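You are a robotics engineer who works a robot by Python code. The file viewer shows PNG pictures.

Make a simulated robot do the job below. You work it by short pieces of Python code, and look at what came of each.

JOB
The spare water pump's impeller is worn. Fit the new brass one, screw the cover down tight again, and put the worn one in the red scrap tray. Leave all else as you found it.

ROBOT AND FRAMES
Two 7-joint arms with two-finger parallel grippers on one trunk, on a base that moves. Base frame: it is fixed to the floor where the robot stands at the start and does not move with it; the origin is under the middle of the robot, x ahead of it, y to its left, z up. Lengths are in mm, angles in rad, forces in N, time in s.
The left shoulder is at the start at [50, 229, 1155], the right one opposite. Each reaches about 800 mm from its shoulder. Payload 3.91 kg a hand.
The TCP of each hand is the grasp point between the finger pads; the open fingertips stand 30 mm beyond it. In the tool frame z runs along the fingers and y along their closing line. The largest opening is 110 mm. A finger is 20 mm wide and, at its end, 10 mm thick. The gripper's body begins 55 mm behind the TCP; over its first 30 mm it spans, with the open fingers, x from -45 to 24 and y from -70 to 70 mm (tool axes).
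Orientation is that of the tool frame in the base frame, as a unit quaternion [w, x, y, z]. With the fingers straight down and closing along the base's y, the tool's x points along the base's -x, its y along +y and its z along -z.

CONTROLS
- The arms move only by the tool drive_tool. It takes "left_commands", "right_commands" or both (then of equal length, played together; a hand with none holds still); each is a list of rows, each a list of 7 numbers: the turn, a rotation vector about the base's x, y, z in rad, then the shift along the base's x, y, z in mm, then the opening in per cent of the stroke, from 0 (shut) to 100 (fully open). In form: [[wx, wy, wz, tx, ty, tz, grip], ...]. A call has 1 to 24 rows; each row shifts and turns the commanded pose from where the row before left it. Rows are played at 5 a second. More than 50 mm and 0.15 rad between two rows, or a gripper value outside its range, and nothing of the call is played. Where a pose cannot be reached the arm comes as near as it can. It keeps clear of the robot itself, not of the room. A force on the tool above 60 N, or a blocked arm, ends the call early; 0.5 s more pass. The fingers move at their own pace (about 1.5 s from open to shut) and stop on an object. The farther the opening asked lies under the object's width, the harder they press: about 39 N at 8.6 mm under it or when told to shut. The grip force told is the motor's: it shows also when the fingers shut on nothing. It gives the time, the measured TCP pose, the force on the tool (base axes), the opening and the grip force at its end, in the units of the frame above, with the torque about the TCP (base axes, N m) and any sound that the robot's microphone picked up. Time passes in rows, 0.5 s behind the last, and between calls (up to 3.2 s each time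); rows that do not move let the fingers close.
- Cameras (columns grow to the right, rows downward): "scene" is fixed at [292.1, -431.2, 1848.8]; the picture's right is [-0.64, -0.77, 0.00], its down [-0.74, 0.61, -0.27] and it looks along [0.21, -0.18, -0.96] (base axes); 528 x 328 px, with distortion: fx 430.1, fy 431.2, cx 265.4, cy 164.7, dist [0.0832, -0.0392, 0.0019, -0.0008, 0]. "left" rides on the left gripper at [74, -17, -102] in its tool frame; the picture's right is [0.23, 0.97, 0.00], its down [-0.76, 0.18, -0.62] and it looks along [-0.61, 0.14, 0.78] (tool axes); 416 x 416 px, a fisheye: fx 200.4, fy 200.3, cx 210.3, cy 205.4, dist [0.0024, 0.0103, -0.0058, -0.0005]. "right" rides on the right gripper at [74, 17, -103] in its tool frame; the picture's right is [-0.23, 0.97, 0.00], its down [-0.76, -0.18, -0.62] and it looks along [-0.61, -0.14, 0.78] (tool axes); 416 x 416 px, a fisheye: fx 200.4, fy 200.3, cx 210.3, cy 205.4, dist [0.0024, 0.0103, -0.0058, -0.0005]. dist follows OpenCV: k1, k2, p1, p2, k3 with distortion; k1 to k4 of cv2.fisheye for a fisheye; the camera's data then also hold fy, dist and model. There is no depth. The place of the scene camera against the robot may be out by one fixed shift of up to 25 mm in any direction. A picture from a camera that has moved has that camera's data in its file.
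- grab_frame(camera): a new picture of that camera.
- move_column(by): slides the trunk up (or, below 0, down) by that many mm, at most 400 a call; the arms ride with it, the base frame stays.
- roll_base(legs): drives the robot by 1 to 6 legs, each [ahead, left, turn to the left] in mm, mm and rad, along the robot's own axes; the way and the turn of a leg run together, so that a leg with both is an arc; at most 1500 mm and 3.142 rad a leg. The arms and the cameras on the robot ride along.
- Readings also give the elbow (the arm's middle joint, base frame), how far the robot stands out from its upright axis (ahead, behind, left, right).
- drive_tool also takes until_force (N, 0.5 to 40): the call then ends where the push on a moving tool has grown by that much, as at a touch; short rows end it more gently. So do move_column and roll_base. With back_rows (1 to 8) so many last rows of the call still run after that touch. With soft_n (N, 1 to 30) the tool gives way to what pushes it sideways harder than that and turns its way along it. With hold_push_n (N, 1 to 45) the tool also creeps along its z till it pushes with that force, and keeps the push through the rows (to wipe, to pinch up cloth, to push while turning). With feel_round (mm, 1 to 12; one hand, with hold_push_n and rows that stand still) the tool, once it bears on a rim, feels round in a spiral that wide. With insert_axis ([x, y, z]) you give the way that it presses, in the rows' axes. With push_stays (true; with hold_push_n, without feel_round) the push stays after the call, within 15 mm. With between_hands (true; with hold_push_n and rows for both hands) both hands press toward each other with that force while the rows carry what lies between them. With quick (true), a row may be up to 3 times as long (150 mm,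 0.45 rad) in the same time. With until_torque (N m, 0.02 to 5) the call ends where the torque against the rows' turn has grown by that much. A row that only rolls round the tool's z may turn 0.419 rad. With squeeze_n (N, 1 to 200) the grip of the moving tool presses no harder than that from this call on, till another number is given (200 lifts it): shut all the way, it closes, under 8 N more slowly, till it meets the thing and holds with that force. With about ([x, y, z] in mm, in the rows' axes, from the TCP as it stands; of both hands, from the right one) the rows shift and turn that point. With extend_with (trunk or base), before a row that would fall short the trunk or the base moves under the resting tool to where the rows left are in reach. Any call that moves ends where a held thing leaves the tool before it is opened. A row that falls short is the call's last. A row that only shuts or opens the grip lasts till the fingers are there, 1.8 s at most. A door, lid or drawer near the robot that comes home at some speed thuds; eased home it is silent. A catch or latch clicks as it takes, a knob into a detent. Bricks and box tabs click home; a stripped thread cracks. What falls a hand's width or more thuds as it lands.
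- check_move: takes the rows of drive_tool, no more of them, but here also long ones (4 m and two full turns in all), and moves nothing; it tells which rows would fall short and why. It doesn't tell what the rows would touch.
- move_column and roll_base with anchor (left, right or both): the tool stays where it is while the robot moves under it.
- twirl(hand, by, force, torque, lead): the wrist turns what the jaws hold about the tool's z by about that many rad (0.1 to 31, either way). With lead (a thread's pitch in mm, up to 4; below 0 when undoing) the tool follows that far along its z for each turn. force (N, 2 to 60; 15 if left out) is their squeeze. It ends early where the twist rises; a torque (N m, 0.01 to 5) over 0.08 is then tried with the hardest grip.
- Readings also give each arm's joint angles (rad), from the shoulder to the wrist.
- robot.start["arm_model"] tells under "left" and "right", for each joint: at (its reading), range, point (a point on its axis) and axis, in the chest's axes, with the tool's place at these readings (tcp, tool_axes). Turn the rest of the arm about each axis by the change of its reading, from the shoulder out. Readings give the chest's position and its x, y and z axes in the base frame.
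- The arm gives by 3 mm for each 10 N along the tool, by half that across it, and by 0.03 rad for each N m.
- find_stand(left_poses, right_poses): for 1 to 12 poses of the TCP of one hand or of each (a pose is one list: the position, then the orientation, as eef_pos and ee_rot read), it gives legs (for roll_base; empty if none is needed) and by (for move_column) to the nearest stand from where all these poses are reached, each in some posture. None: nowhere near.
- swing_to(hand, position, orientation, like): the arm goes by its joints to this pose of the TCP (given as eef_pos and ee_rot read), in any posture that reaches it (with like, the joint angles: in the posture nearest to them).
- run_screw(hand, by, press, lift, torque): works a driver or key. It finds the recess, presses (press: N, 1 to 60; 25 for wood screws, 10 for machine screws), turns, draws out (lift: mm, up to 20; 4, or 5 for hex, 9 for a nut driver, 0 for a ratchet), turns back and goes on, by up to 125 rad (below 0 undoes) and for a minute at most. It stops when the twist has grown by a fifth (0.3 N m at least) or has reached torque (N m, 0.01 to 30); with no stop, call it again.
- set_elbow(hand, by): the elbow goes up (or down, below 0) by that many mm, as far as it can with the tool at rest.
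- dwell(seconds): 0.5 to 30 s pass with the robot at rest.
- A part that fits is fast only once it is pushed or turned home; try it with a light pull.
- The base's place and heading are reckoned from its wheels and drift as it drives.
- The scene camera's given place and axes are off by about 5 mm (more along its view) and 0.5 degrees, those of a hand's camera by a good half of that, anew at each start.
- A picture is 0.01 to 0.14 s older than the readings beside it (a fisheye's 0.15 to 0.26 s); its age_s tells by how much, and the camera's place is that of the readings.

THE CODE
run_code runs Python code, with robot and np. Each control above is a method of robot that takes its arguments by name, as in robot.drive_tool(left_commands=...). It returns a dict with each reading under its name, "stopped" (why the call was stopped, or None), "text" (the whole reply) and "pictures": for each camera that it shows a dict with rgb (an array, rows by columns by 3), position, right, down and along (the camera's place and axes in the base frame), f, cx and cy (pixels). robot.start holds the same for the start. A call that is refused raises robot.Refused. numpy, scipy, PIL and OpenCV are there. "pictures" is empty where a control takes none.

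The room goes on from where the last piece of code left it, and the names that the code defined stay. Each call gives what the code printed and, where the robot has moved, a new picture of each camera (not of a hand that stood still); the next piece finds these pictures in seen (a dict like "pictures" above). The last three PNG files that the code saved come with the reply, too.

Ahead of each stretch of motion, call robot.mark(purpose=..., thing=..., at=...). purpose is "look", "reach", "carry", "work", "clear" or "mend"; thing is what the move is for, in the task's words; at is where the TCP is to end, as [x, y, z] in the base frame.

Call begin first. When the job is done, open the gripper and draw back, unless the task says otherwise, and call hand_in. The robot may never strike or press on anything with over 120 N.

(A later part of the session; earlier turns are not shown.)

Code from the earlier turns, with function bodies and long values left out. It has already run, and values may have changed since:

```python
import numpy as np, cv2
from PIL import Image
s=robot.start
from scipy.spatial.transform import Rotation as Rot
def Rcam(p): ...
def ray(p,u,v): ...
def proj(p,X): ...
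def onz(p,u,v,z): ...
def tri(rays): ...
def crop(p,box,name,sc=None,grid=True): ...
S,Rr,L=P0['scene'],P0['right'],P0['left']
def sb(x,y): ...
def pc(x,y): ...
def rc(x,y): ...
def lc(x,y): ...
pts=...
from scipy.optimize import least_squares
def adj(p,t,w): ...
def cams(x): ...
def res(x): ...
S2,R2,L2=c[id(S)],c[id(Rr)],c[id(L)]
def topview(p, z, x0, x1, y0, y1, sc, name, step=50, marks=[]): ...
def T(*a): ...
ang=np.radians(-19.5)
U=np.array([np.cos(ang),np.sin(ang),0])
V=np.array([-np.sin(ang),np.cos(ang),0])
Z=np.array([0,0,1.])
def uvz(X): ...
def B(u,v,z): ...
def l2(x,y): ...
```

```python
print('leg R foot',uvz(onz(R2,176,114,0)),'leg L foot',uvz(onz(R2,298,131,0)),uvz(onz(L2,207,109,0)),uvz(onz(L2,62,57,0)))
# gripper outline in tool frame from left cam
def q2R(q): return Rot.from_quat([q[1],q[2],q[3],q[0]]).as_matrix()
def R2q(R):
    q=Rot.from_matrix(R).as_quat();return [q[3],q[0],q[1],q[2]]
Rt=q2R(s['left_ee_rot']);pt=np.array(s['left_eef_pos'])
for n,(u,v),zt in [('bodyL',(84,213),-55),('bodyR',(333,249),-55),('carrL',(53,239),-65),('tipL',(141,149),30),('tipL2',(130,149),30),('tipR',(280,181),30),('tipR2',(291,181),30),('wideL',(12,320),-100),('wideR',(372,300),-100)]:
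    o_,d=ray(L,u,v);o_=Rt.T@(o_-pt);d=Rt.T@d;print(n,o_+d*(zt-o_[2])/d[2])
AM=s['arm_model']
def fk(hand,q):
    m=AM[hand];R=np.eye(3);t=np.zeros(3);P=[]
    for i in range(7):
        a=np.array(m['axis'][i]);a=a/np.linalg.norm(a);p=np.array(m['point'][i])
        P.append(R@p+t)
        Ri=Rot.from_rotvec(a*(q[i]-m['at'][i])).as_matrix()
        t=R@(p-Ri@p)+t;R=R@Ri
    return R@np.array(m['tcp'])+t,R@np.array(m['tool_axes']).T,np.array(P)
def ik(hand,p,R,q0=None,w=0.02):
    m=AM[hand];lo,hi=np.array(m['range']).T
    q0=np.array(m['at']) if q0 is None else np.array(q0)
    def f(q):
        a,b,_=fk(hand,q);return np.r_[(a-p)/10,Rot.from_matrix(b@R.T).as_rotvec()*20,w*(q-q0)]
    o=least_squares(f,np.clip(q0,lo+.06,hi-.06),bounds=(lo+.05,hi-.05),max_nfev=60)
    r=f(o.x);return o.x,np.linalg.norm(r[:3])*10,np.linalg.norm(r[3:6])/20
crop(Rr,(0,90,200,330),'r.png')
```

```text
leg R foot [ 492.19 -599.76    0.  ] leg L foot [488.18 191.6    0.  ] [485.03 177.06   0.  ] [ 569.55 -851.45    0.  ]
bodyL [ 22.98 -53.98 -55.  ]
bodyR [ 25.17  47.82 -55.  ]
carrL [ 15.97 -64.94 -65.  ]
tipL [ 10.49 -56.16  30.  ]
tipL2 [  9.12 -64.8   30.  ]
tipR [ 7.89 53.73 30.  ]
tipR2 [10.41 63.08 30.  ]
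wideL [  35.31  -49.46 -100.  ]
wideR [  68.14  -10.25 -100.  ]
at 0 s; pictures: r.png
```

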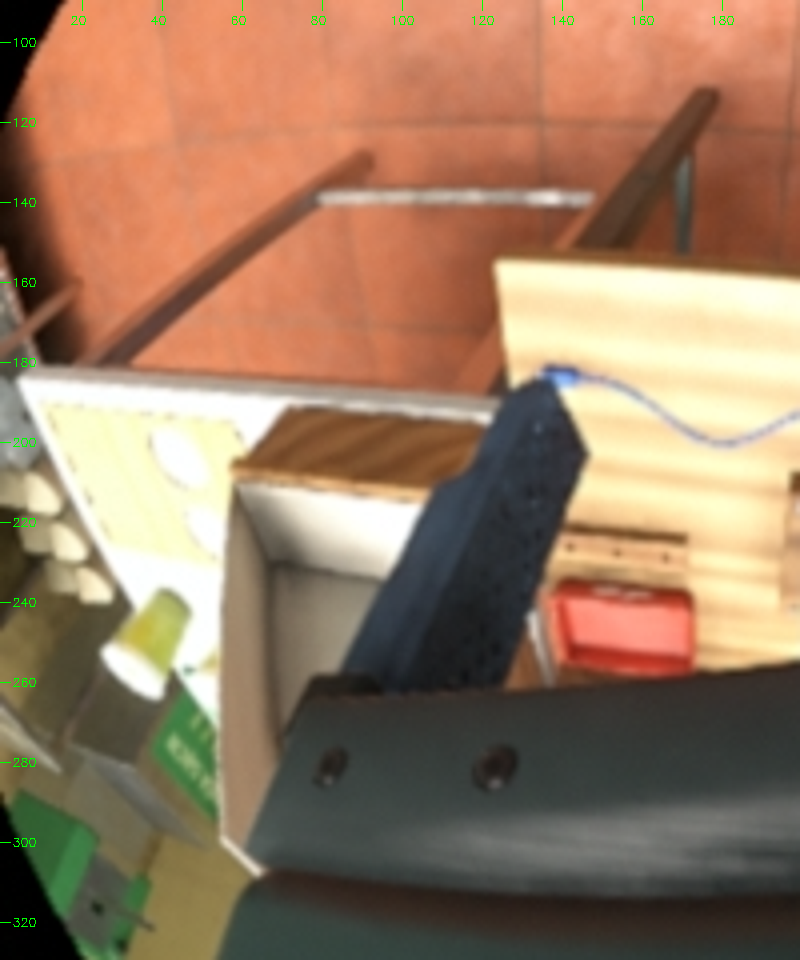

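```python
print('box',[uvz(T((S2,a),(R2,b))[0]) for a,b in[(sb(1387,437),(58,206))]],T((S2,sb(1387,437)),(R2,(58,206)))[1])
def Rz(a): return Rot.from_rotvec([0,0,a]).as_matrix()
def Rx(a): return Rot.from_rotvec([a,0,0]).as_matrix()
def Ry(a): return Rot.from_rotvec([0,a,0]).as_matrix()
RD=np.array([[-1,0,0],[0,1,0],[0,0,-1.]])
D=np.radians
# poses in bench frame (u,v,z)
tests={'imp':('left',(661,161,785),RD),
'blockfar':('left',(699,-600,795),Rz(D(-30))@RD),
'blocknear':('left',(699,-515,795),Rz(D(-30))@RD),
'tray':('left',(800,-540,790),Rz(D(-30))@RD),
'pump':('left',(674,-344,930),Rz(D(-30))@RD),
'sd':('left',(828,-270,772),Ry(D(-20))@Rz(D(-90))@RD),
'sd2':('left',(828,-270,772),Ry(D(-20))@Rz(D(90))@RD),
'drv1':('right',(720,-345,1070),Rz(D(30))@RD),
'drv2':('right',(650,-303,1070),Rz(D(30))@RD),
}
for st in [(250,-460,0,0),(250,-460,-10,0),(250,-440,-10,-50),(270,-440,-10,0),(230,-460,-15,-50),(270,-420,-15,0),(270,-460,0,-40)]:
    u0,v0,h,dz=st;print(st)
    for k,(hand,p,R) in tests.items():
        Rh=Rz(D(h)).T
        q,e,er=ik(hand,Rh@(np.array(p)-[u0,v0,1155+dz]),Rh@R)
        print('  ',k,q,round(e,1),round(er,3))
```

```text
box [array([ 569.81, -851.63,  840.19])] [0.7, 0.7]
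(250, -460, 0, 0)
   imp [ 1.64  1.28 -2.33  1.28 -1.57  0.87 -2.95] 22.7 0.237
   blockfar [ 1.27 -0.28 -1.76  0.88 -1.74  1.31 -2.46] 0.0 0.0
   blocknear [ 1.31  0.02 -1.78  1.25 -1.76  1.29 -2.38] 0.0 0.0
   tray [ 1.23 -0.35 -1.57  0.36 -1.8   1.3  -2.93] 3.2 0.014
   pump [ 1.49  0.63 -1.59  1.88 -1.65  1.53 -2.41] 0.0 0.0
   sd [ 1.66  0.37 -2.52  1.48 -2.22  0.54 -2.95] 13.6 0.179
   sd2 [ 1.13  0.57 -1.53  1.31 -2.17  1.06 -0.68] 0.0 0.0
   drv1 [ 1.77 -0.35  2.52  0.08  1.13  1.9   2.95] 124.9 0.48
   drv2 [ 1.75 -0.35  2.52  0.08  1.25  1.96  2.95] 183.5 0.626
(250, -460, -10, 0)
   imp [-0.55  1.66 -0.21  1.37 -1.57  0.8  -2.95] 21.9 0.238
   blockfar [ 1.3  -0.02 -1.76  1.14 -1.75  1.3  -2.28] 0.0 0.0
   blocknear [ 1.3   0.26 -1.74  1.46 -1.82  1.3  -2.24] 0.0 0.0
   tray [ 1.29  0.02 -1.7   0.82 -1.69  1.28 -2.66] 0.0 0.0
   pump [ 1.48  0.88 -1.58  2.05 -1.66  1.53 -2.32] 0.0 0.0
   sd [ 1.68  0.63 -2.52  1.61 -2.27  0.6  -2.95] 10.4 0.136
   sd2 [ 1.07  0.84 -1.5   1.51 -2.2   1.05 -0.56] 0.0 0.0
   drv1 [ 1.75 -0.35  2.52  0.08  1.3   1.87  2.87] 178.3 0.634
   drv2 [ 2.58 -0.35  2.52  2.46  1.37  1.65  0.92] 392.9 1.009
(250, -440, -10, -50)
   imp [ 0.26  1.7  -0.86  1.49 -1.57  0.96 -2.95] 19.2 0.207
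   blockfar [ 1.38 -0.06 -1.71  1.14 -1.69  1.38 -2.26] 0.0 0.0
   blocknear [ 1.39  0.23 -1.71  1.47 -1.73  1.38 -2.22] 0.0 0.0
   tray [ 1.37 -0.   -1.67  0.84 -1.66  1.37 -2.63] 0.0 0.0
   pump [ 1.54  0.82 -1.48  2.03 -1.56  1.64 -2.28] 0.0 0.0
   sd [ 1.81  0.62 -2.52  1.72 -2.18  0.68 -2.95] 12.7 0.156
   sd2 [ 1.16  0.84 -1.48  1.6  -2.16  1.17 -0.53] 0.0 0.0
   drv1 [ 1.87 -0.35  2.52  0.08  1.3   1.94  2.93] 163.1 0.573
   drv2 [ 2.02 -0.35 -1.57  1.06 -1.13  1.6  -2.42] 8.1 0.039
(270, -440, -10, 0)
   imp [-0.02  1.67 -0.75  1.46 -1.57  0.8  -2.95] 17.4 0.194
   blockfar [ 1.3  -0.08 -1.77  1.14 -1.75  1.3  -2.22] 0.0 0.0
   blocknear [ 1.31  0.21 -1.78  1.47 -1.81  1.29 -2.17] 0.0 0.0
   tray [ 1.28 -0.   -1.7   0.87 -1.71  1.29 -2.58] 0.0 0.0
   pump [ 1.48  0.83 -1.58  2.1  -1.67  1.53 -2.22] 0.0 0.0
   sd [ 1.7   0.6  -2.52  1.66 -2.22  0.64 -2.95] 7.4 0.094
   sd2 [ 1.04  0.83 -1.48  1.59 -2.26  1.1  -0.47] 0.0 0.0
   drv1 [ 1.76 -0.35  2.52  0.08  1.27  1.92  2.89] 173.8 0.618
   drv2 [ 2.6  -0.35  2.52  2.46  1.34  1.63  0.94] 369.9 0.986
(230, -460, -15, -50)
   imp [ 0.64  1.74 -1.3   1.43 -1.57  0.91 -2.95] 24.2 0.261
   blockfar [ 1.38  0.13 -1.69  1.26 -1.71  1.38 -2.24] 0.0 0.0
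   blocknear [ 1.38  0.4  -1.7   1.55 -1.74  1.37 -2.22] 0.0 0.0
   tray [ 1.38  0.18 -1.66  0.96 -1.66  1.36 -2.61] 0.0 0.0
   pump [ 1.54  1.   -1.48  2.06 -1.56  1.64 -2.34] 0.0 0.0
   sd [ 1.8   0.8  -2.52  1.73 -2.27  0.7  -2.95] 15.8 0.19
   sd2 [ 1.16  0.99 -1.5   1.6  -2.11  1.11 -0.56] 0.0 0.0
   drv1 [ 1.85 -0.35  2.52  0.08  1.4   1.88  2.84] 202.5 0.67
   drv2 [ 2.03 -0.35 -1.57  1.1  -1.13  1.45 -2.46] 36.5 0.173
(270, -420, -15, 0)
   imp [ 0.79  1.74 -1.58  1.53 -1.57  0.78 -2.95] 14.8 0.166
   blockfar [ 1.29 -0.02 -1.74  1.16 -1.78  1.32 -2.17] 0.0 0.0
   blocknear [ 1.31  0.26 -1.77  1.5  -1.81  1.29 -2.1 ] 0.0 0.0
   tray [ 1.3   0.08 -1.71  0.93 -1.7   1.28 -2.51] 0.0 0.0
   pump [ 1.47  0.89 -1.58  2.15 -1.67  1.53 -2.14] 0.0 0.0
   sd [ 1.71  0.68 -2.52  1.71 -2.21  0.67 -2.95] 5.1 0.063
   sd2 [ 1.03  0.91 -1.5   1.67 -2.28  1.1  -0.38] 0.0 0.0
   drv1 [ 1.75 -0.35  2.52  0.08  1.31  1.92  2.81] 189.0 0.654
   drv2 [ 2.59 -0.35  2.52  2.46  1.32  1.64  0.86] 377.7 0.993
(270, -460, 0, -40)
   imp [ 1.94  1.37 -2.52  1.4  -1.6   0.97 -2.95] 21.5 0.228
   blockfar [ 1.34 -0.22 -1.72  1.07 -1.72  1.38 -2.34] 0.0 0.0
   blocknear [ 1.36  0.07 -1.72  1.41 -1.76  1.38 -2.29] 0.0 0.0
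   tray [ 1.35 -0.21 -1.69  0.7  -1.66  1.36 -2.73] 0.0 0.0
   pump [ 1.53  0.65 -1.51  1.97 -1.58  1.62 -2.35] 0.0 0.0
   sd [ 1.78  0.42 -2.52  1.64 -2.18  0.61 -2.95] 13.3 0.17
   sd2 [ 1.17  0.65 -1.5   1.5  -2.17  1.16 -0.62] 0.0 0.0
   drv1 [ 1.86 -0.35  2.52  0.08  1.16  1.96  2.95] 134.7 0.477
   drv2 [ 1.84 -0.35  2.52  0.08  1.29  1.96  2.95] 198.2 0.607
at 0 s; pictures: none, as the robot has not moved
```

```python
QN=np.array([1.6,0.3,-1.45,1.6,-1.45,1.6,-1.0])
print(fk('right',AM['left']['at']))
tests={'imp':('left',(661,161,785),Rz(D(45))@RD),
'blockfar':('left',(699,-600,795),Rz(D(0))@RD),
'tray':('left',(800,-540,790),Rz(D(0))@RD),
'pump':('left',(674,-344,930),Rz(D(0))@RD),
'sd2':('left',(828,-270,772),Ry(D(-15))@Rz(D(90))@RD),
'drv1':('right',(720,-345,1070),Rz(D(-30))@RD),
'drv2':('right',(650,-303,1070),Rz(D(-30))@RD),
'drv3':('right',(650,-385,1070),Rz(D(-30))@RD),
}
for st in [(250,-430,0,0),(270,-430,0,0),(260,-420,-5,0),(270,-400,-5,0),(270,-380,-10,0),(280,-380,-5,0)]:
    u0,v0,h,dz=st;print(st)
    for k,(hand,p,R) in tests.items():
        Rh=Rz(D(h)).T
        q,e,er=ik(hand,Rh@(np.array(p)-[u0,v0,1155+dz]),Rh@R,QN)
        print('  ',k,q,round(e,1),round(er,3))
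```

```text
(array([352.3 ,   8.08, -72.3 ]), array([[-1.,  0.,  0.],
       [-0.,  1., -0.],
       [-0., -0., -1.]]), array([[  50.  , -164.6 ,    0.  ],
       [  50.  , -229.  ,    0.  ],
       [ 138.99, -251.7 ,   14.61],
       [ 350.71, -285.66,   53.66],
       [ 364.36, -191.49,   77.11],
       [ 351.96,    8.11,  117.7 ],
       [ 352.05,    8.1 ,   62.7 ]]))
(250, -430, 0, 0)
   imp [ 1.15  1.27 -1.63  1.09 -1.46  1.1  -2.55] 0.0 0.0
   blockfar [ 1.17 -0.35 -1.57  0.78 -1.94  1.38 -1.97] 5.9 0.027
   tray [ 1.23 -0.35 -1.57  0.43 -1.82  1.27 -2.33] 13.5 0.061
   pump [ 1.51  0.54 -1.61  1.84 -1.64  1.52 -1.84] 0.0 0.0
   sd2 [ 1.23  0.46 -1.67  1.22 -2.    1.06 -0.68] 0.0 0.0
   drv1 [ 1.74 -0.07 -1.46  1.14 -1.46  1.73 -1.39] 0.0 0.0
   drv2 [ 1.75 -0.14 -1.44  1.3  -1.43  1.72 -1.15] 0.0 0.0
   drv3 [ 1.73  0.12 -1.42  1.58 -1.41  1.74 -1.13] 0.0 0.0
(270, -430, 0, 0)
   imp [ 1.16  1.33 -1.67  1.18 -1.46  1.07 -2.53] 0.0 0.0
   blockfar [ 1.15 -0.35 -1.57  0.84 -1.97  1.41 -1.92] 1.4 0.006
   tray [ 1.22 -0.35 -1.57  0.47 -1.84  1.31 -2.29] 5.8 0.027
   pump [ 1.51  0.55 -1.62  1.92 -1.64  1.52 -1.78] 0.0 0.0
   sd2 [ 1.22  0.51 -1.66  1.33 -2.04  1.09 -0.61] 0.0 0.0
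   drv1 [ 1.74 -0.04 -1.45  1.24 -1.45  1.73 -1.31] 0.0 0.0
   drv2 [ 1.75 -0.13 -1.43  1.38 -1.42  1.72 -1.08] 0.0 0.0
   drv3 [ 1.73  0.13 -1.41  1.66 -1.39  1.73 -1.06] 0.0 0.0
(260, -420, -5, 0)
   imp [ 1.17  1.44 -1.74  1.24 -1.42  1.02 -2.51] 0.0 0.0
   blockfar [ 1.27 -0.3  -1.76  0.84 -1.73  1.31 -1.87] 0.0 0.0
   tray [ 1.24 -0.35 -1.59  0.34 -1.77  1.31 -2.33] 0.1 0.0
   pump [ 1.51  0.63 -1.61  1.95 -1.65  1.52 -1.74] 0.0 0.0
   sd2 [ 1.21  0.6  -1.65  1.38 -2.06  1.09 -0.56] 0.0 0.0
   drv1 [ 1.75 -0.15 -1.45  1.11 -1.46  1.73 -1.42] 0.0 0.0
   drv2 [ 1.81 -0.21 -1.49  1.28 -1.36  1.67 -1.2 ] 0.0 0.0
   drv3 [ 1.74  0.05 -1.42  1.57 -1.41  1.73 -1.17] 0.0 0.0
(270, -400, -5, 0)
   imp [ 1.2   1.48 -1.77  1.36 -1.47  1.   -2.42] 0.0 0.0
   blockfar [ 1.16 -0.35 -1.57  0.78 -1.94  1.4  -1.89] 1.0 0.005
   tray [ 1.23 -0.35 -1.57  0.41 -1.81  1.31 -2.26] 3.7 0.017
   pump [ 1.51  0.58 -1.61  1.95 -1.65  1.52 -1.68] 0.0 0.0
   sd2 [ 1.2   0.58 -1.65  1.41 -2.08  1.11 -0.5 ] 0.0 0.0
   drv1 [ 1.74 -0.07 -1.44  1.24 -1.45  1.73 -1.38] 0.0 0.0
   drv2 [ 1.75 -0.14 -1.42  1.4  -1.41  1.72 -1.14] 0.0 0.0
   drv3 [ 1.73  0.12 -1.41  1.66 -1.39  1.73 -1.14] 0.0 0.0
(270, -380, -10, 0)
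   imp [ 1.23  1.62 -1.86  1.48 -1.48  0.95 -2.35] 0.0 0.0
   blockfar [ 1.25 -0.31 -1.71  0.78 -1.77  1.33 -1.82] 0.0 0.0
   tray [ 1.26 -0.31 -1.69  0.4  -1.66  1.29 -2.22] 0.0 0.0
   pump [ 1.5   0.63 -1.61  1.99 -1.65  1.52 -1.6 ] 0.0 0.0
   sd2 [ 1.18  0.66 -1.64  1.48 -2.11  1.13 -0.42] 0.0 0.0
   drv1 [ 1.74 -0.12 -1.44  1.19 -1.45  1.73 -1.45] 0.0 0.0
   drv2 [ 1.78 -0.17 -1.45  1.38 -1.38  1.69 -1.21] 0.0 0.0
   drv3 [ 1.73  0.08 -1.41  1.63 -1.4   1.73 -1.22] 0.0 0.0
(280, -380, -5, 0)
   imp [ 1.22  1.52 -1.8   1.47 -1.53  0.99 -2.33] 0.0 0.0
   blockfar [ 1.15 -0.35 -1.57  0.83 -1.96  1.38 -1.84] 9.1 0.042
   tray [ 1.22 -0.35 -1.57  0.47 -1.84  1.3  -2.2 ] 8.1 0.037
   pump [ 1.51  0.52 -1.62  1.95 -1.65  1.52 -1.62] 0.0 0.0
   sd2 [ 1.2   0.54 -1.65  1.43 -2.11  1.14 -0.45] 0.0 0.0
   drv1 [ 1.73  0.01 -1.44  1.35 -1.44  1.74 -1.34] 0.0 0.0
   drv2 [ 1.75 -0.07 -1.42  1.51 -1.4   1.72 -1.1 ] 0.0 0.0
   drv3 [ 1.73  0.19 -1.4   1.75 -1.38  1.74 -1.12] 0.0 0.0
at 0 s; pictures: none, as the robot has not moved
```

```python
RB=Rz(ang)
def row(p0,R0,p1,R1,g): return list(Rot.from_matrix(R1@R0.T).as_rotvec())+list(np.array(p1)-np.array(p0))+[g]
def emu(st,seq,hand='left'):
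    u0,v0,h=st;Rh=Rz(D(h)).T
    p0=np.array(s[hand+'_eef_pos']);R0=q2R(s[hand+'_ee_rot']);rows=[]
    for p,R in seq:
        p1=Rh@(np.array(p,float)-[u0,v0,0]);R1=Rh@R
        rows.append([float(x) for x in row(p0,R0,p1,R1,50)]);p0,R0=p1,R1
    return robot.check_move(**{hand+'_commands':rows})['text']
for st in [(255,-410,-8),(255,-430,-8)]:
    print(st,emu(st,[((674,-344,1000),RD),((674,-344,930),RD),((699,-515,900),RD),((699,-515,790),RD),((699,-600,790),RD),((699,-600,850),RD),((790,-540,850),RD),((790,-540,785),RD)]))
    print(emu(st,[((661,161,900),Rz(D(45))@RD),((661,161,780),Rz(D(45))@RD),((661,161,950),Rz(D(45))@RD),((770,-270,950),Ry(D(-15))@Rz(D(90))@RD),((828,-270,772),Ry(D(-15))@Rz(D(90))@RD)]))
def bp(p,R): return [float(x) for x in list(RB@np.array(p,float))+R2q(RB@R)]
r=robot.find_stand(left_poses=[bp(p,R) for k,(h,p,R) in tests.items() if h=='left'],right_poses=[bp(p,R) for k,(h,p,R) in tests.items() if h=='right'])
print(r['text'])
```

```text
(255, -410, -8) every row is in reach
every row is in reach
(255, -430, -8) every row is in reach
every row is in reach
legs: None
by: None
at 0 s; pictures: scene
```

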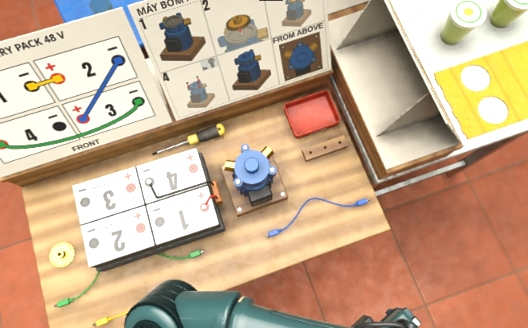

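```python
M=np.diag([1,-1,1.])
def emuM(st,seq):
    u0,v0,h=st;Rh=Rz(D(h)).T
    p0=np.array(s['left_eef_pos']);R0=q2R(s['left_ee_rot']);rows=[]
    for p,R in seq:
        p1=M@Rh@(np.array(p,float)-[u0,v0,0]);R1=M@Rh@R@M
        rows.append([float(x) for x in row(p0,R0,p1,R1,50)]);p0,R0=p1,R1
    return robot.check_move(left_commands=rows)['text']
for st in [(255,-410,-8),(260,-400,-7)]:
    for z in (1070,1100):
        print(st,z,emuM(st,[((650,-385,z),Rz(D(-30))@RD),((650,-300,z),Rz(D(-30))@RD),((725,-345,z),Rz(D(-30))@RD)]))
    print(emu(st,[((674,-344,1000),RD),((699,-515,900),RD),((699,-600,790),RD),((699,-600,850),RD),((790,-540,850),RD),((800,-545,785),RD)]))
```

```text
(255, -410, -8) 1070 every row is in reach
(255, -410, -8) 1100 left hand would fall short: row 2 (row 2: the arm would meet the other arm; short by 7.0 mm and 0.0 rad; another posture of the arm reaches the last pose; with extend_with the robot looks for a place from which the rows are in reach)
every row is in reach
(260, -400, -7) 1070 every row is in reach
(260, -400, -7) 1100 every row is in reach
left hand would fall short: row 6 (row 6: joint 2 at its end (1 is at the shoulder); short by 6.0 mm and 0.0 rad; the last pose is in reach with the trunk moved by -50.0 mm; with extend_with the robot looks for a place from which the rows are in reach)
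at 0 s; pictures: scene
```

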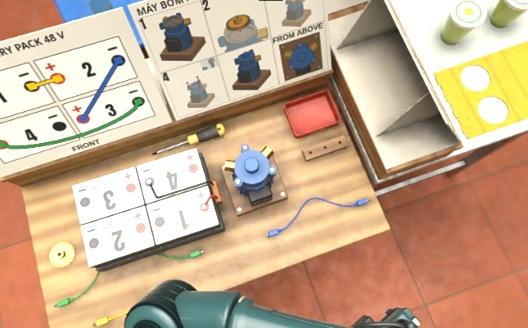

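```python
tgt=B(257,-415,0)[:2]-np.array([0,2.]);th=ang+D(-8)
A=np.array([[np.sin(th),-(1-np.cos(th))],[1-np.cos(th),np.sin(th)]])/th
leg=np.linalg.solve(A,tgt);print(leg,th)
end=B(257,-415,0)+Rz(th)@np.array(s['left_eef_pos'])
robot.mark(purpose='reach',thing='screwdriver',at=[float(x) for x in end])
r=robot.roll_base(legs=[[float(leg[0]),float(leg[1]),float(th)]])
print(r['text'])
```

```text
[ 216.68 -444.86] -0.4799655442984406
clock: 8.4
left_eef_pos: [418.9, -597.5, 1082.7]
left_ee_rot: [0.001, 0.222, 0.975, 0.0]
left_contact_force: [-0.3, 0.5, -0.7]
left_ft_torque: [-0.02, -0.01, 0.03]
left_opening: 109.9
left_finger_force: 0.1
left_joint angles: [1.733, 0.246, -1.354, 1.84, -1.349, 1.772, -1.51]
left_elbow: [541.3, -334.9, 1208.1]
right_eef_pos: [17.8, -929.1, 1128.7]
right_ee_rot: [0.0, 0.221, 0.975, 0.0]
right_contact_force: [0.4, -0.2, 0.4]
right_ft_torque: [-0.03, 0.0, -0.02]
right_opening: 110.2
right_finger_force: 0.0
right_joint angles: [1.806, 0.115, 1.038, 2.21, 1.072, 1.81, 0.691]
right_elbow: [292.3, -842.0, 1238.2]
trunk travel left (down, up): [-375.0, 128.0]
robot x, y, heading: [103.6, -437.4, -0.454]
stands out: [413.0, 295.0, 341.0, 550.0]
chest position: [104.3, -437.6, 1155.9]
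chest axes: [[0.9019, -0.4319, 0.0], [0.4319, 0.9019, 0.0], [0.0, 0.0, 1.0]]
stops so far: 1
stopped in leg 1: the robot was blocked (the scanner: something stands in the base's way); the commanded pose is now the measured one
at 8 s; pictures: scene, right, left
```

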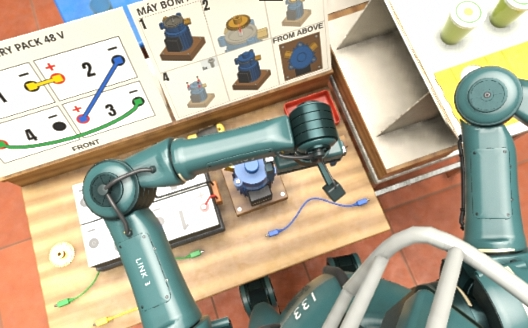

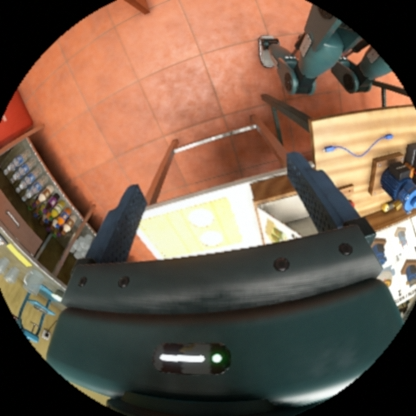

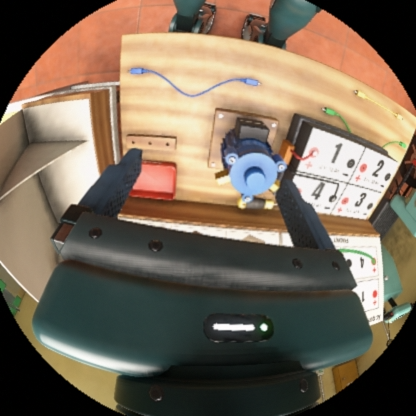

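```python
P1=dict(seen);r1=r
L1=P1['left'];R1=P1['right'];S1=P1['scene']
crop(L1,(190,100,320,230),'l.png');crop(L1,(105,120,205,225),'l2.png');crop(R1,(250,40,416,240),'r.png')
print(uvz(np.array(r['chest position'])),np.degrees(-0.4467-ang))
```

```text
[ 244.39 -377.68 1155.9 ] -6.094024708493874
at 8 s; pictures: l.png, l2.png, r.png
```

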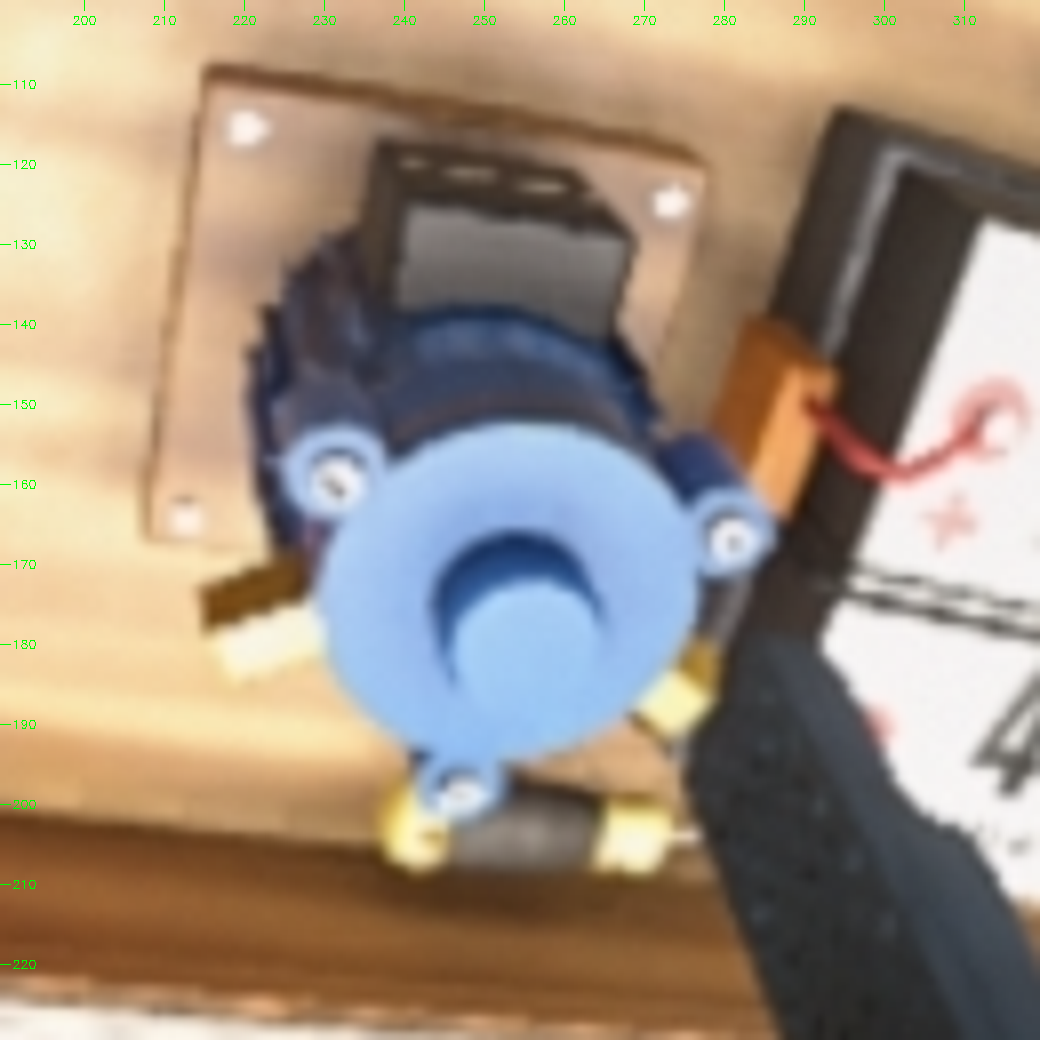

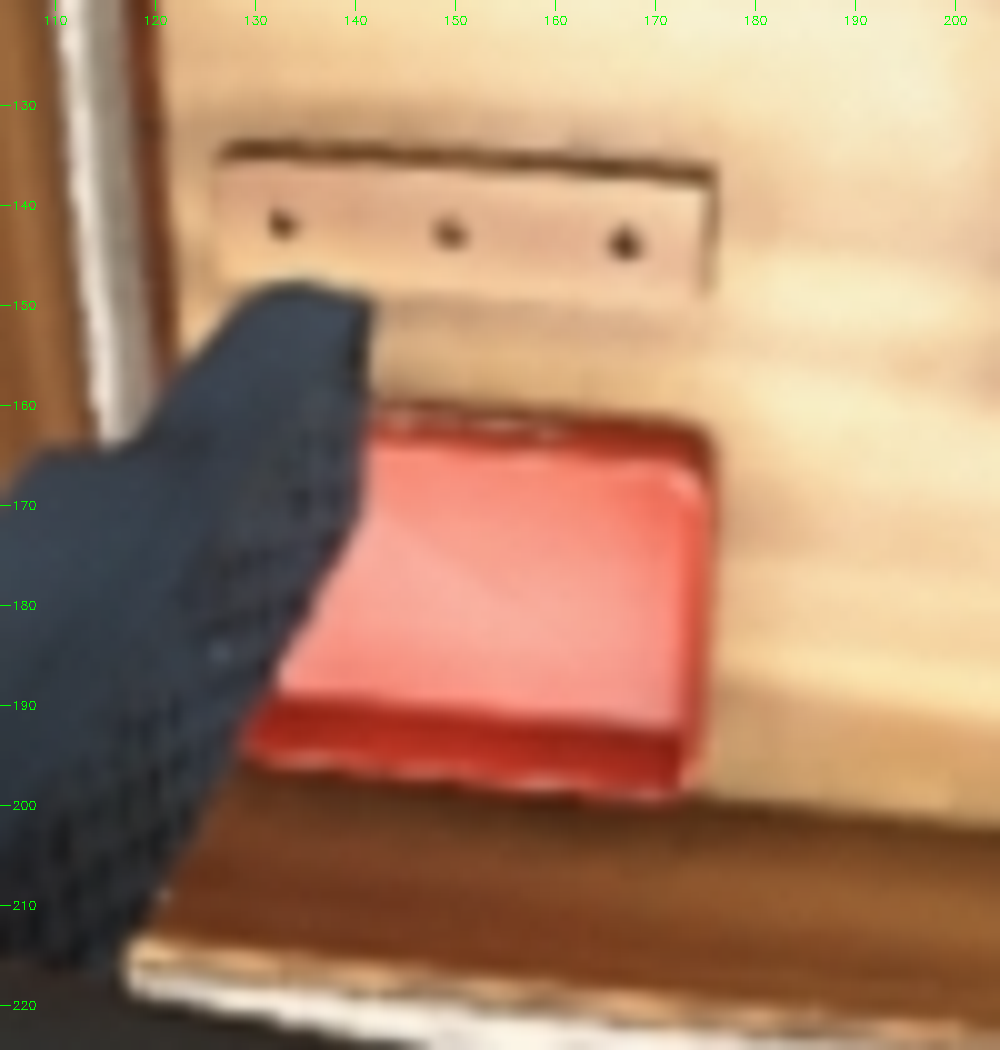

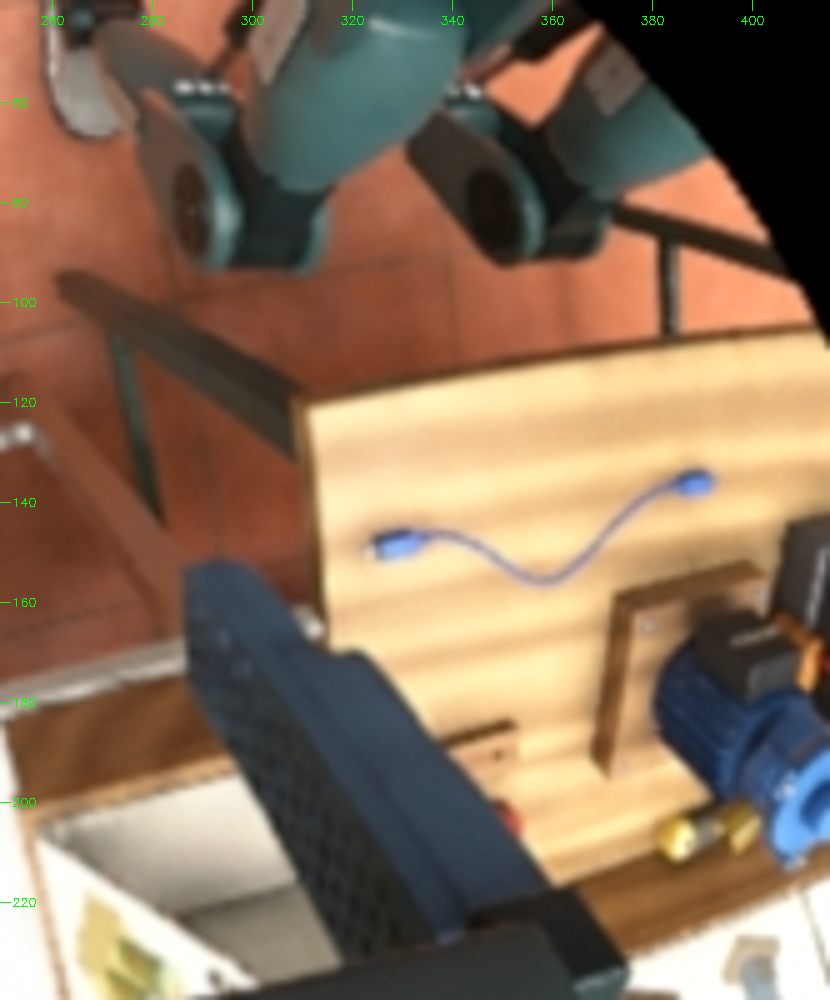

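```python
IM={'S':(S,'scene',None),'R0':(Rr,'right',0),'L0':(L,'left',0),'R1':(R1,'right',1),'L1':(L1,'left',1)}
OBS={}
def ob(n,im,uv,sg=0.5): OBS.setdefault(n,{})[im]=(np.array(uv,float),sg)
for k,v in pts.items():
    for p,uv in v: ob(k,{id(S):'S',id(Rr):'R0',id(L):'L0'}[id(p)],uv,1.0 if k in('imp','tablecorner','batcorner') else .5)
def cv(x0,y0,sc): return lambda x,y:(x0+(x+.5)/sc-.5,y0+(y+.5)/sc-.5)
a=cv(190,100,8);b=cv(105,120,10);c_=cv(250,40,5)
ob('basescrewR','L1',a(245,128));ob('basescrewL','L1',a(671,202));ob('basescrewR','R1',c_(648,625))
ob('basescrewRB','L1',a(186,518));ob('basescrewRB','R1',c_(625,769))
ob('hole1','L1',b(625,244));ob('hole2','L1',b(450,235));ob('hole3','L1',b(282,225));ob('hole1','R1',c_(498,755))
ob('sR','L1',a(339,484));ob('sL','L1',a(731,540));ob('sB','L1',a(463,795))
ob('sR','S',pc(793,538));ob('sL','S',pc(587,609));ob('sB','S',pc(631,405));ob('sR','R1',c_(789,791),1);ob('sL','L0',l2(3,207),1)
ob('knob','L1',a(527,647));ob('knob','S',pc(669,507))
ob('batcorner','L1',a(985,217),1)
ob('blueplugL','R1',c_(694,483));ob('blueplugR','R1',c_(397,544));ob('tablecorner','R1',c_(306,405),1)
ob('blueplugL','L1',(252.5,82.3),.8);ob('blueplugR','L1',(136.5,71),.8)
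ob('collar','L1',a(632,835));ob('collar','S',pc(316,355));ob('collar','R1',c_(740,829),1)
ob('hang','L1',a(430,836),1);ob('hang','S',pc(476,293))
ob('railR','L1',b(130,945),1);ob('railR','S',sb(997,217),1)
NST=2
def camfix(n,x):
    p,c,st=IM[n]
    if c=='scene': return adj(p,x[0:3],x[3:6])
    k=6 if c=='right' else 12
    Rc=Rcam(p);q=adj(p,Rc@x[k:k+3],Rc@x[k+3:k+6])
    if st<NST-1:
        dx,dy,dt=x[18+3*st:21+3*st];R=Rz(dt);c0=np.array([500,-550,0.])
        q['position']=R@(q['position']-c0)+c0+[dx,dy,0]
        for a_ in('right','down','along'): q[a_]=R@q[a_]
    return q
PRI=[]
def BA(verbose=True):
    global XC,PT
    names=[k for k in OBS if len(OBS[k])>1]
    nc=18+3*(NST-1)
    x0=np.zeros(nc);x0[:3]=[7,28,3]
    if 'XC' in globals(): x0[:min(len(XC),nc)]=XC[:nc]
    C={n:camfix(n,x0) for n in IM}
    X0=np.array([tri([ray(C[i],*uv) for i,(uv,sg) in OBS[k].items()])[0] for k in names])
    per={n:[(j,OBS[k][n]) for j,k in enumerate(names) if n in OBS[k]] for n in IM}
    def res(x,det=False):
        X=x[nc:].reshape(-1,3);r=[]
        for n,l in per.items():
            if not l: continue
            e=(proj(camfix(n,x),X[[j for j,_ in l]])-np.array([o[0] for _,o in l]))
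            if det:
                for (j,_),ee in zip(l,e):
                    if np.linalg.norm(ee)>1.3: print('  res',n,names[j],ee)
            r+=list((e/np.array([[o[1]] for _,o in l])).ravel())
        r+=list(x[0:3]/18)+list(x[3:6]/0.007)+list(x[6:9]/2)+list(x[9:12]/0.004)+list(x[12:15]/2)+list(x[15:18]/0.004)
        for st in range(NST-1): r+=list(x[18+3*st:21+3*st]/[12,12,.02])
        d=dict(zip(names,X))
        for f in PRI: r+=list(f(d))
        return np.array(r)
    o=least_squares(res,np.r_[x0,X0.ravel()],x_scale='jac',loss='soft_l1',f_scale=2)
    XC=o.x[:nc];PT=dict(zip(names,o.x[nc:].reshape(-1,3)))
    res(o.x,True)
    if verbose:
        print('cost',o.cost,XC[:18].reshape(6,3)*[[1],[1000],[1],[1000],[1],[1000]],XC[18:])
        for k,X in PT.items(): print(k,X,uvz(X))
def samez(keys,sg): return lambda d:(np.array([d[k][2] for k in keys])-np.mean([d[k][2] for k in keys]))/sg
PRI+= [samez(['blueplugL','blueplugR','greenplug','greenplug2','yplug'],1),samez(['sR','sL','sB'],.3),samez(['hole1','hole2','hole3'],.3),samez(['basescrewL','basescrewR','basescrewRB'],.3)]
BA()
```

```text
res R1 collar [-0.23 -3.27]
  res L1 blueplugL [-1.15 -0.63]
cost 16.81002996795654 [[ 3.33 26.81  3.04]
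 [ 0.92  2.86  2.66]
 [-0.16 -1.01  3.23]
 [ 2.92 -4.63 -4.54]
 [ 0.25  1.17 -2.91]
 [-2.36 -3.25  1.49]] [-1.45  2.58 -0.01]
blueplugL [ 385.18 -504.16  748.12] [ 531.38 -346.66  748.12]
blueplugR [ 299.5  -731.28  748.25] [ 526.42 -589.36  748.25]
greenplug [ 468.81 -320.14  748.32] [ 548.78 -145.28  748.32]
greenplug2 [580.34 -13.39 748.3 ] [551.52 181.1  748.3 ]
tablecorner [ 203.17 -743.9   736.45] [ 439.84 -633.41  736.45]
basescrewL [ 483.24 -473.82  771.09] [ 613.68 -285.34  771.09]
basescrewR [ 443.12 -583.57  771.11] [ 612.5  -402.18  771.11]
hole1 [ 483.58 -715.7   757.22] [ 694.75 -513.22  757.22]
hole2 [ 469.9  -755.6   757.21] [ 695.17 -555.4   757.21]
hole3 [ 455.22 -795.23  757.21] [ 694.57 -597.66  757.21]
imp [680.18 -67.95 744.09] [663.85 163.   744.09]
batcorner [ 473.97 -411.16  838.8 ] [ 584.03 -229.36  838.8 ]
yplug [485.12 -58.64 748.01] [476.87 106.66 748.01]
basescrewRB [ 553.26 -623.04  771.14] [ 729.5  -402.62  771.14]
sR [ 482.89 -579.08  908.65] [ 648.49 -384.67  908.65]
sL [ 510.38 -501.62  908.61] [ 648.55 -302.48  908.61]
sB [ 563.12 -564.41  908.65] [ 719.22 -344.06  908.65]
knob [ 518.69 -548.31  922.46] [ 671.97 -343.72  922.46]
collar [ 712.64 -496.75  758.91] [ 837.59 -230.37  758.91]
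hang [ 686.88 -567.94  769.81] [ 837.06 -306.08  769.81]
railR [ 599.36 -882.32  832.51] [ 859.51 -631.64  832.51]
at 8 s; pictures: none, as the robot has not moved
```

```python
C={n:camfix(n,XC) for n in IM}
for q in [a(5,812),a(380,846),b(990,830),a(700,880)]: print('base',uvz(onz(C['L1'],*q,742)))
for z in (825,832,840):
  print(z,[uvz(onz(C['L1'],*q,z)) for q in [a(5,976),a(600,1022),b(135,940),b(990,1022)]])
  print(z,[uvz(onz(C['S'],*q,z)) for q in [pc(5,322),pc(500,170),pc(900,52),sb(10,546)]])
for q in [pc(5,400),pc(200,345),pc(600,215),pc(900,120),sb(68,558)]: print('Sbase',uvz(onz(C['S'],*q,742)))
def topB(p,z,u0,u1,v0,v1,sc,name,step=10,marks=[],circ=[]):
    q=dict(p);q['position']=RB.T@p['position']
    for k in('right','down','along'):q[k]=RB.T@p[k]
    raw=topview(q,z,u0,u1,v0,v1,sc,name,step,marks)
    if circ:
        im=np.array(Image.open(name))
        for (u,v,rr) in circ: cv2.circle(im,(int((v1-v)*sc*16),int((u1-u)*sc*16)),int(rr*sc*16),(255,0,255),1,cv2.LINE_AA,4)
        Image.fromarray(im).save(name)
    return raw
_=topB(C['S'],757,760,930,-360,-90,5,'t1.png',20)
_=topB(C['L1'],757,760,930,-360,-90,5,'t2.png',20)
crop(L1,(230,170,416,280),'l.png')
```

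```text
base [ 866.27 -449.6   742.  ]
base [ 865.42 -315.06  742.  ]
base [ 867.05 -411.59  742.  ]
base [ 866.71 -189.31  742.  ]
825 [array([ 866.43, -443.06,  825.  ]), array([ 865.04, -248.57,  825.  ]), array([ 864.71, -634.17,  825.  ]), array([ 862.85, -409.74,  825.  ])]
825 [array([ 870.01, -115.98,  825.  ]), array([ 864.98, -332.2 ,  825.  ]), array([ 857.88, -512.96,  825.  ]), array([861.19, 220.57, 825.  ])]
832 [array([ 859.73, -442.88,  832.  ]), array([ 858.37, -252.14,  832.  ]), array([ 858.04, -630.31,  832.  ]), array([ 856.22, -410.2 ,  832.  ])]
832 [array([ 866.9 , -117.11,  832.  ]), array([ 861.9 , -331.86,  832.  ]), array([ 854.85, -511.39,  832.  ]), array([858.13, 217.14, 832.  ])]
840 [array([ 852.07, -442.68,  840.  ]), array([ 850.74, -256.21,  840.  ]), array([ 850.42, -625.9 ,  840.  ]), array([ 848.64, -410.73,  840.  ])]
840 [array([ 863.34, -118.41,  840.  ]), array([ 858.38, -331.47,  840.  ]), array([ 851.39, -509.6 ,  840.  ]), array([854.65, 213.22, 840.  ])]
Sbase [871.13 -92.5  742.  ]
Sbase [ 866.59 -181.58  742.  ]
Sbase [ 864.65 -372.39  742.  ]
Sbase [ 861.59 -519.32  742.  ]
Sbase [870.15 218.13 742.  ]
at 8 s; pictures: t1.png, t2.png, l.png
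```

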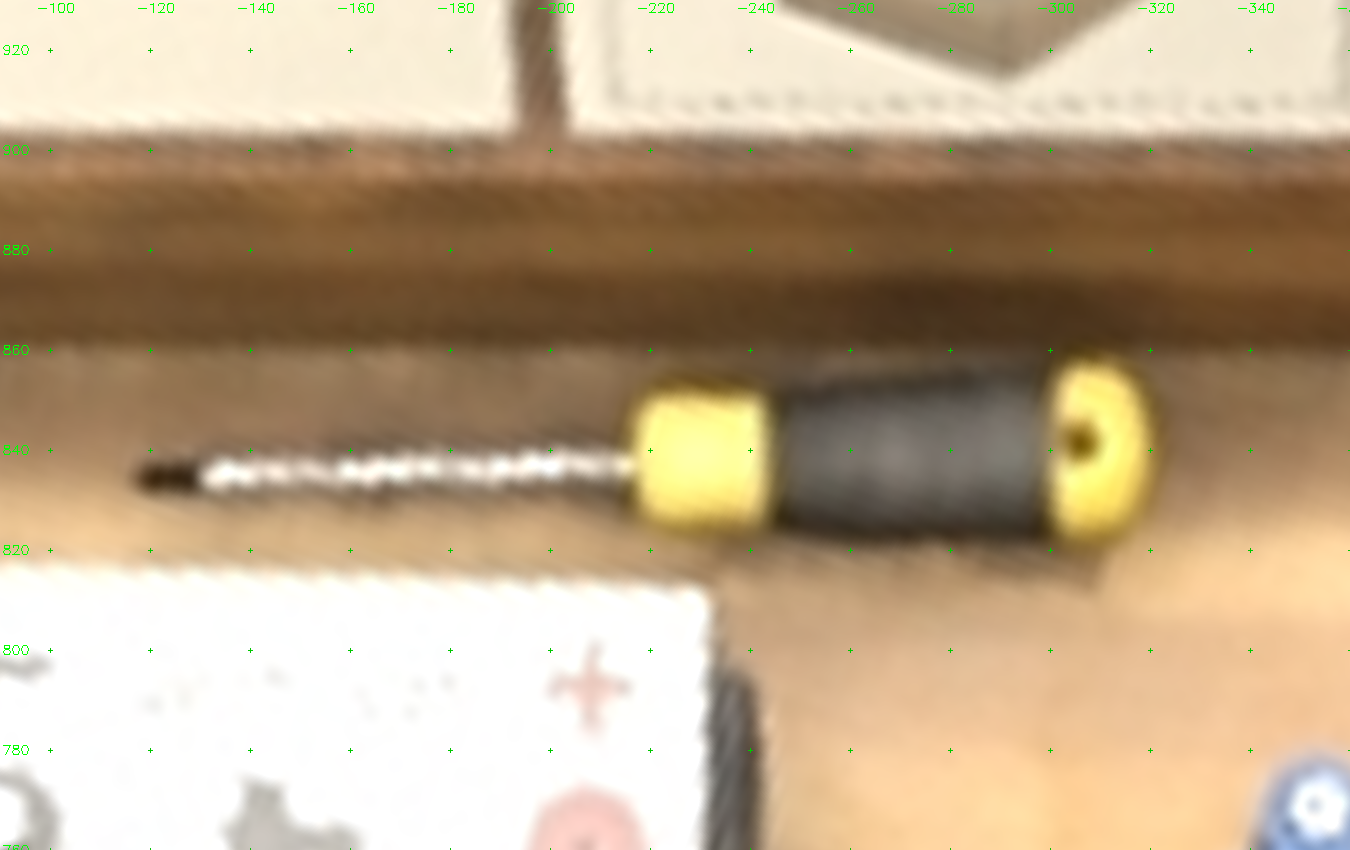

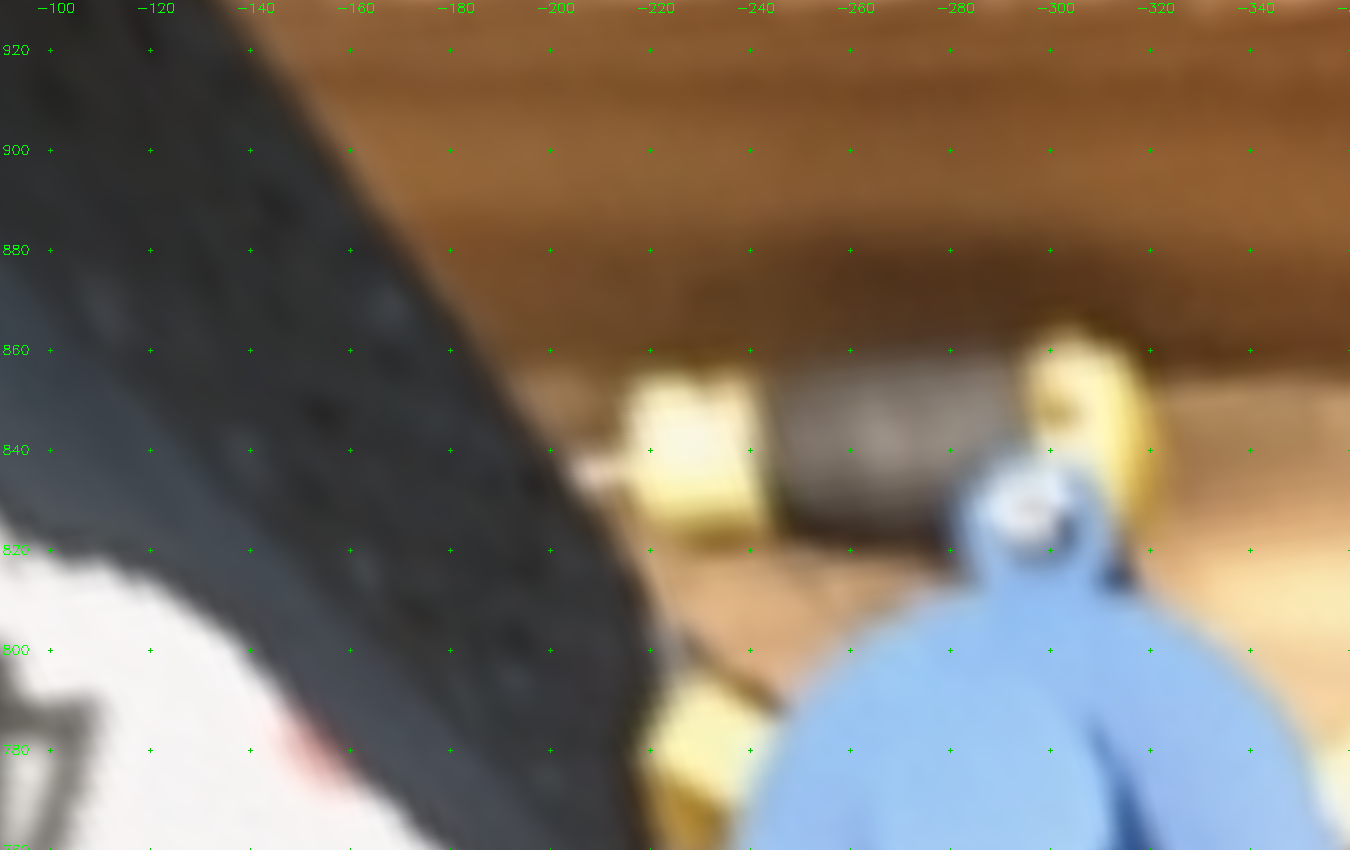

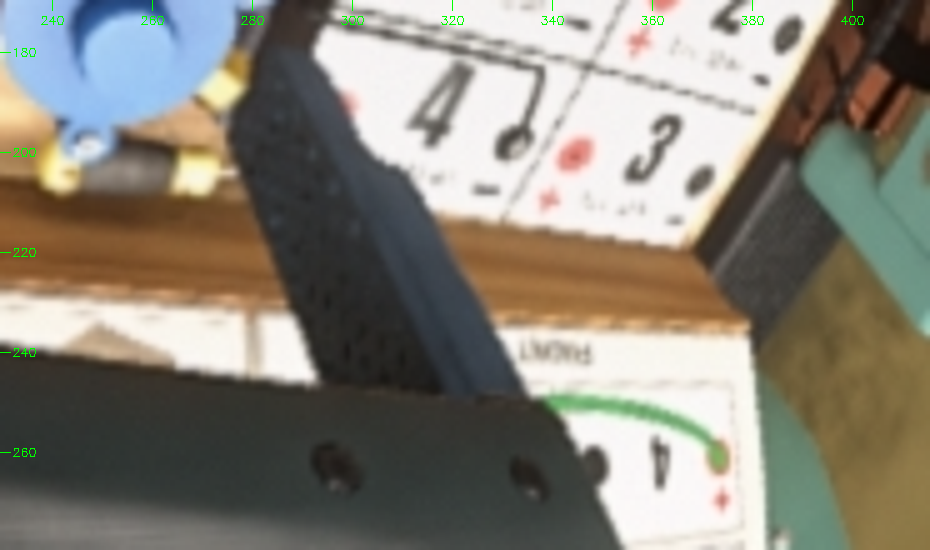

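```python
for n,a_,b_ in [('green',sb(413,305),l2(236,621)),('blue',sb(355,181),l2(185,775)),('4',sb(498,230),l2(123,621)),('gapbottom',sb(522,362),l2(216,463))]:
    X,e=T((C['S'],a_),(C['L0'],b_));print(n,uvz(X),e)
d_=cv(230,170,5)
for n,a_,b_ in [('plus4',sb(8,435),d_(718,459)),('gapbottom',sb(522,362),d_(255,312)),('front',sb(257,436),d_(553,355))]:
    X,e=T((C['S'],a_),(C['L1'],b_));print(n,uvz(X),e)
def ikst(hand,p,R,st,q0=QN):
    u0,v0,h,dz=st;Rh=Rz(D(h)).T
    return ik(hand,Rh@(np.array(p,float)-[u0,v0,1155+dz]),Rh@R,q0)
def margin(hand,p,R,st):
    # how far (mm) the pose can be pushed along the hardest direction (away/inward) and still be reached
    best=-10
    dirn=np.array([.6,-.8 if hand=='left' else .8,0])
    for m in (0,10,20,30,40):
        q,e,er=ikst(hand,np.array(p)+dirn*m,R,st)
        if e<0.7: best=m
        else: break
    return best
for st in [(244,-378,-6,0),(240,-410,-6,0),(240,-425,-6,0),(240,-440,-3,0),(240,-400,-10,0),(240,-380,-13,0),(240,-460,0,0)]:
    print(st,[margin(h,p,R,st) for h,p,R in [('left',(695,-598,792),RD),('left',(695,-555,792),RD),('left',(790,-540,790),RD),('right',(719,-344,1070),Rz(D(-30))@RD),('right',(648,-302,1070),Rz(D(-30))@RD)]])
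crop(S1,(270,90,370,210),'s.png')
```

```text
green [ 909.25 -146.34  911.95] [1.6, 1.6]
blue [ 965.9  -147.26 1007.5 ] [0.8, 0.8]
4 [ 931.22 -227.81  944.2 ] [0.4, 0.4]
gapbottom [ 869.65 -206.03  834.61] [1.7, 1.7]
plus4 [907.85 161.15 915.41] [1.3, 1.3]
gapbottom [ 869.21 -203.91  835.78] [1.3, 1.3]
front [876.34  10.59 849.75] [1.9, 1.9]
(244, -378, -6, 0) [-10, 10, -10, 40, 40]
(240, -410, -6, 0) [0, 40, -10, 30, 30]
(240, -425, -6, 0) [10, 40, 0, 20, 20]
(240, -440, -3, 0) [10, 40, -10, 30, 20]
(240, -400, -10, 0) [10, 40, 0, 20, 20]
(240, -380, -13, 0) [10, 40, 0, 10, 20]
(240, -460, 0, 0) [10, 40, -10, 30, 20]
at 8 s; pictures: s.png
```

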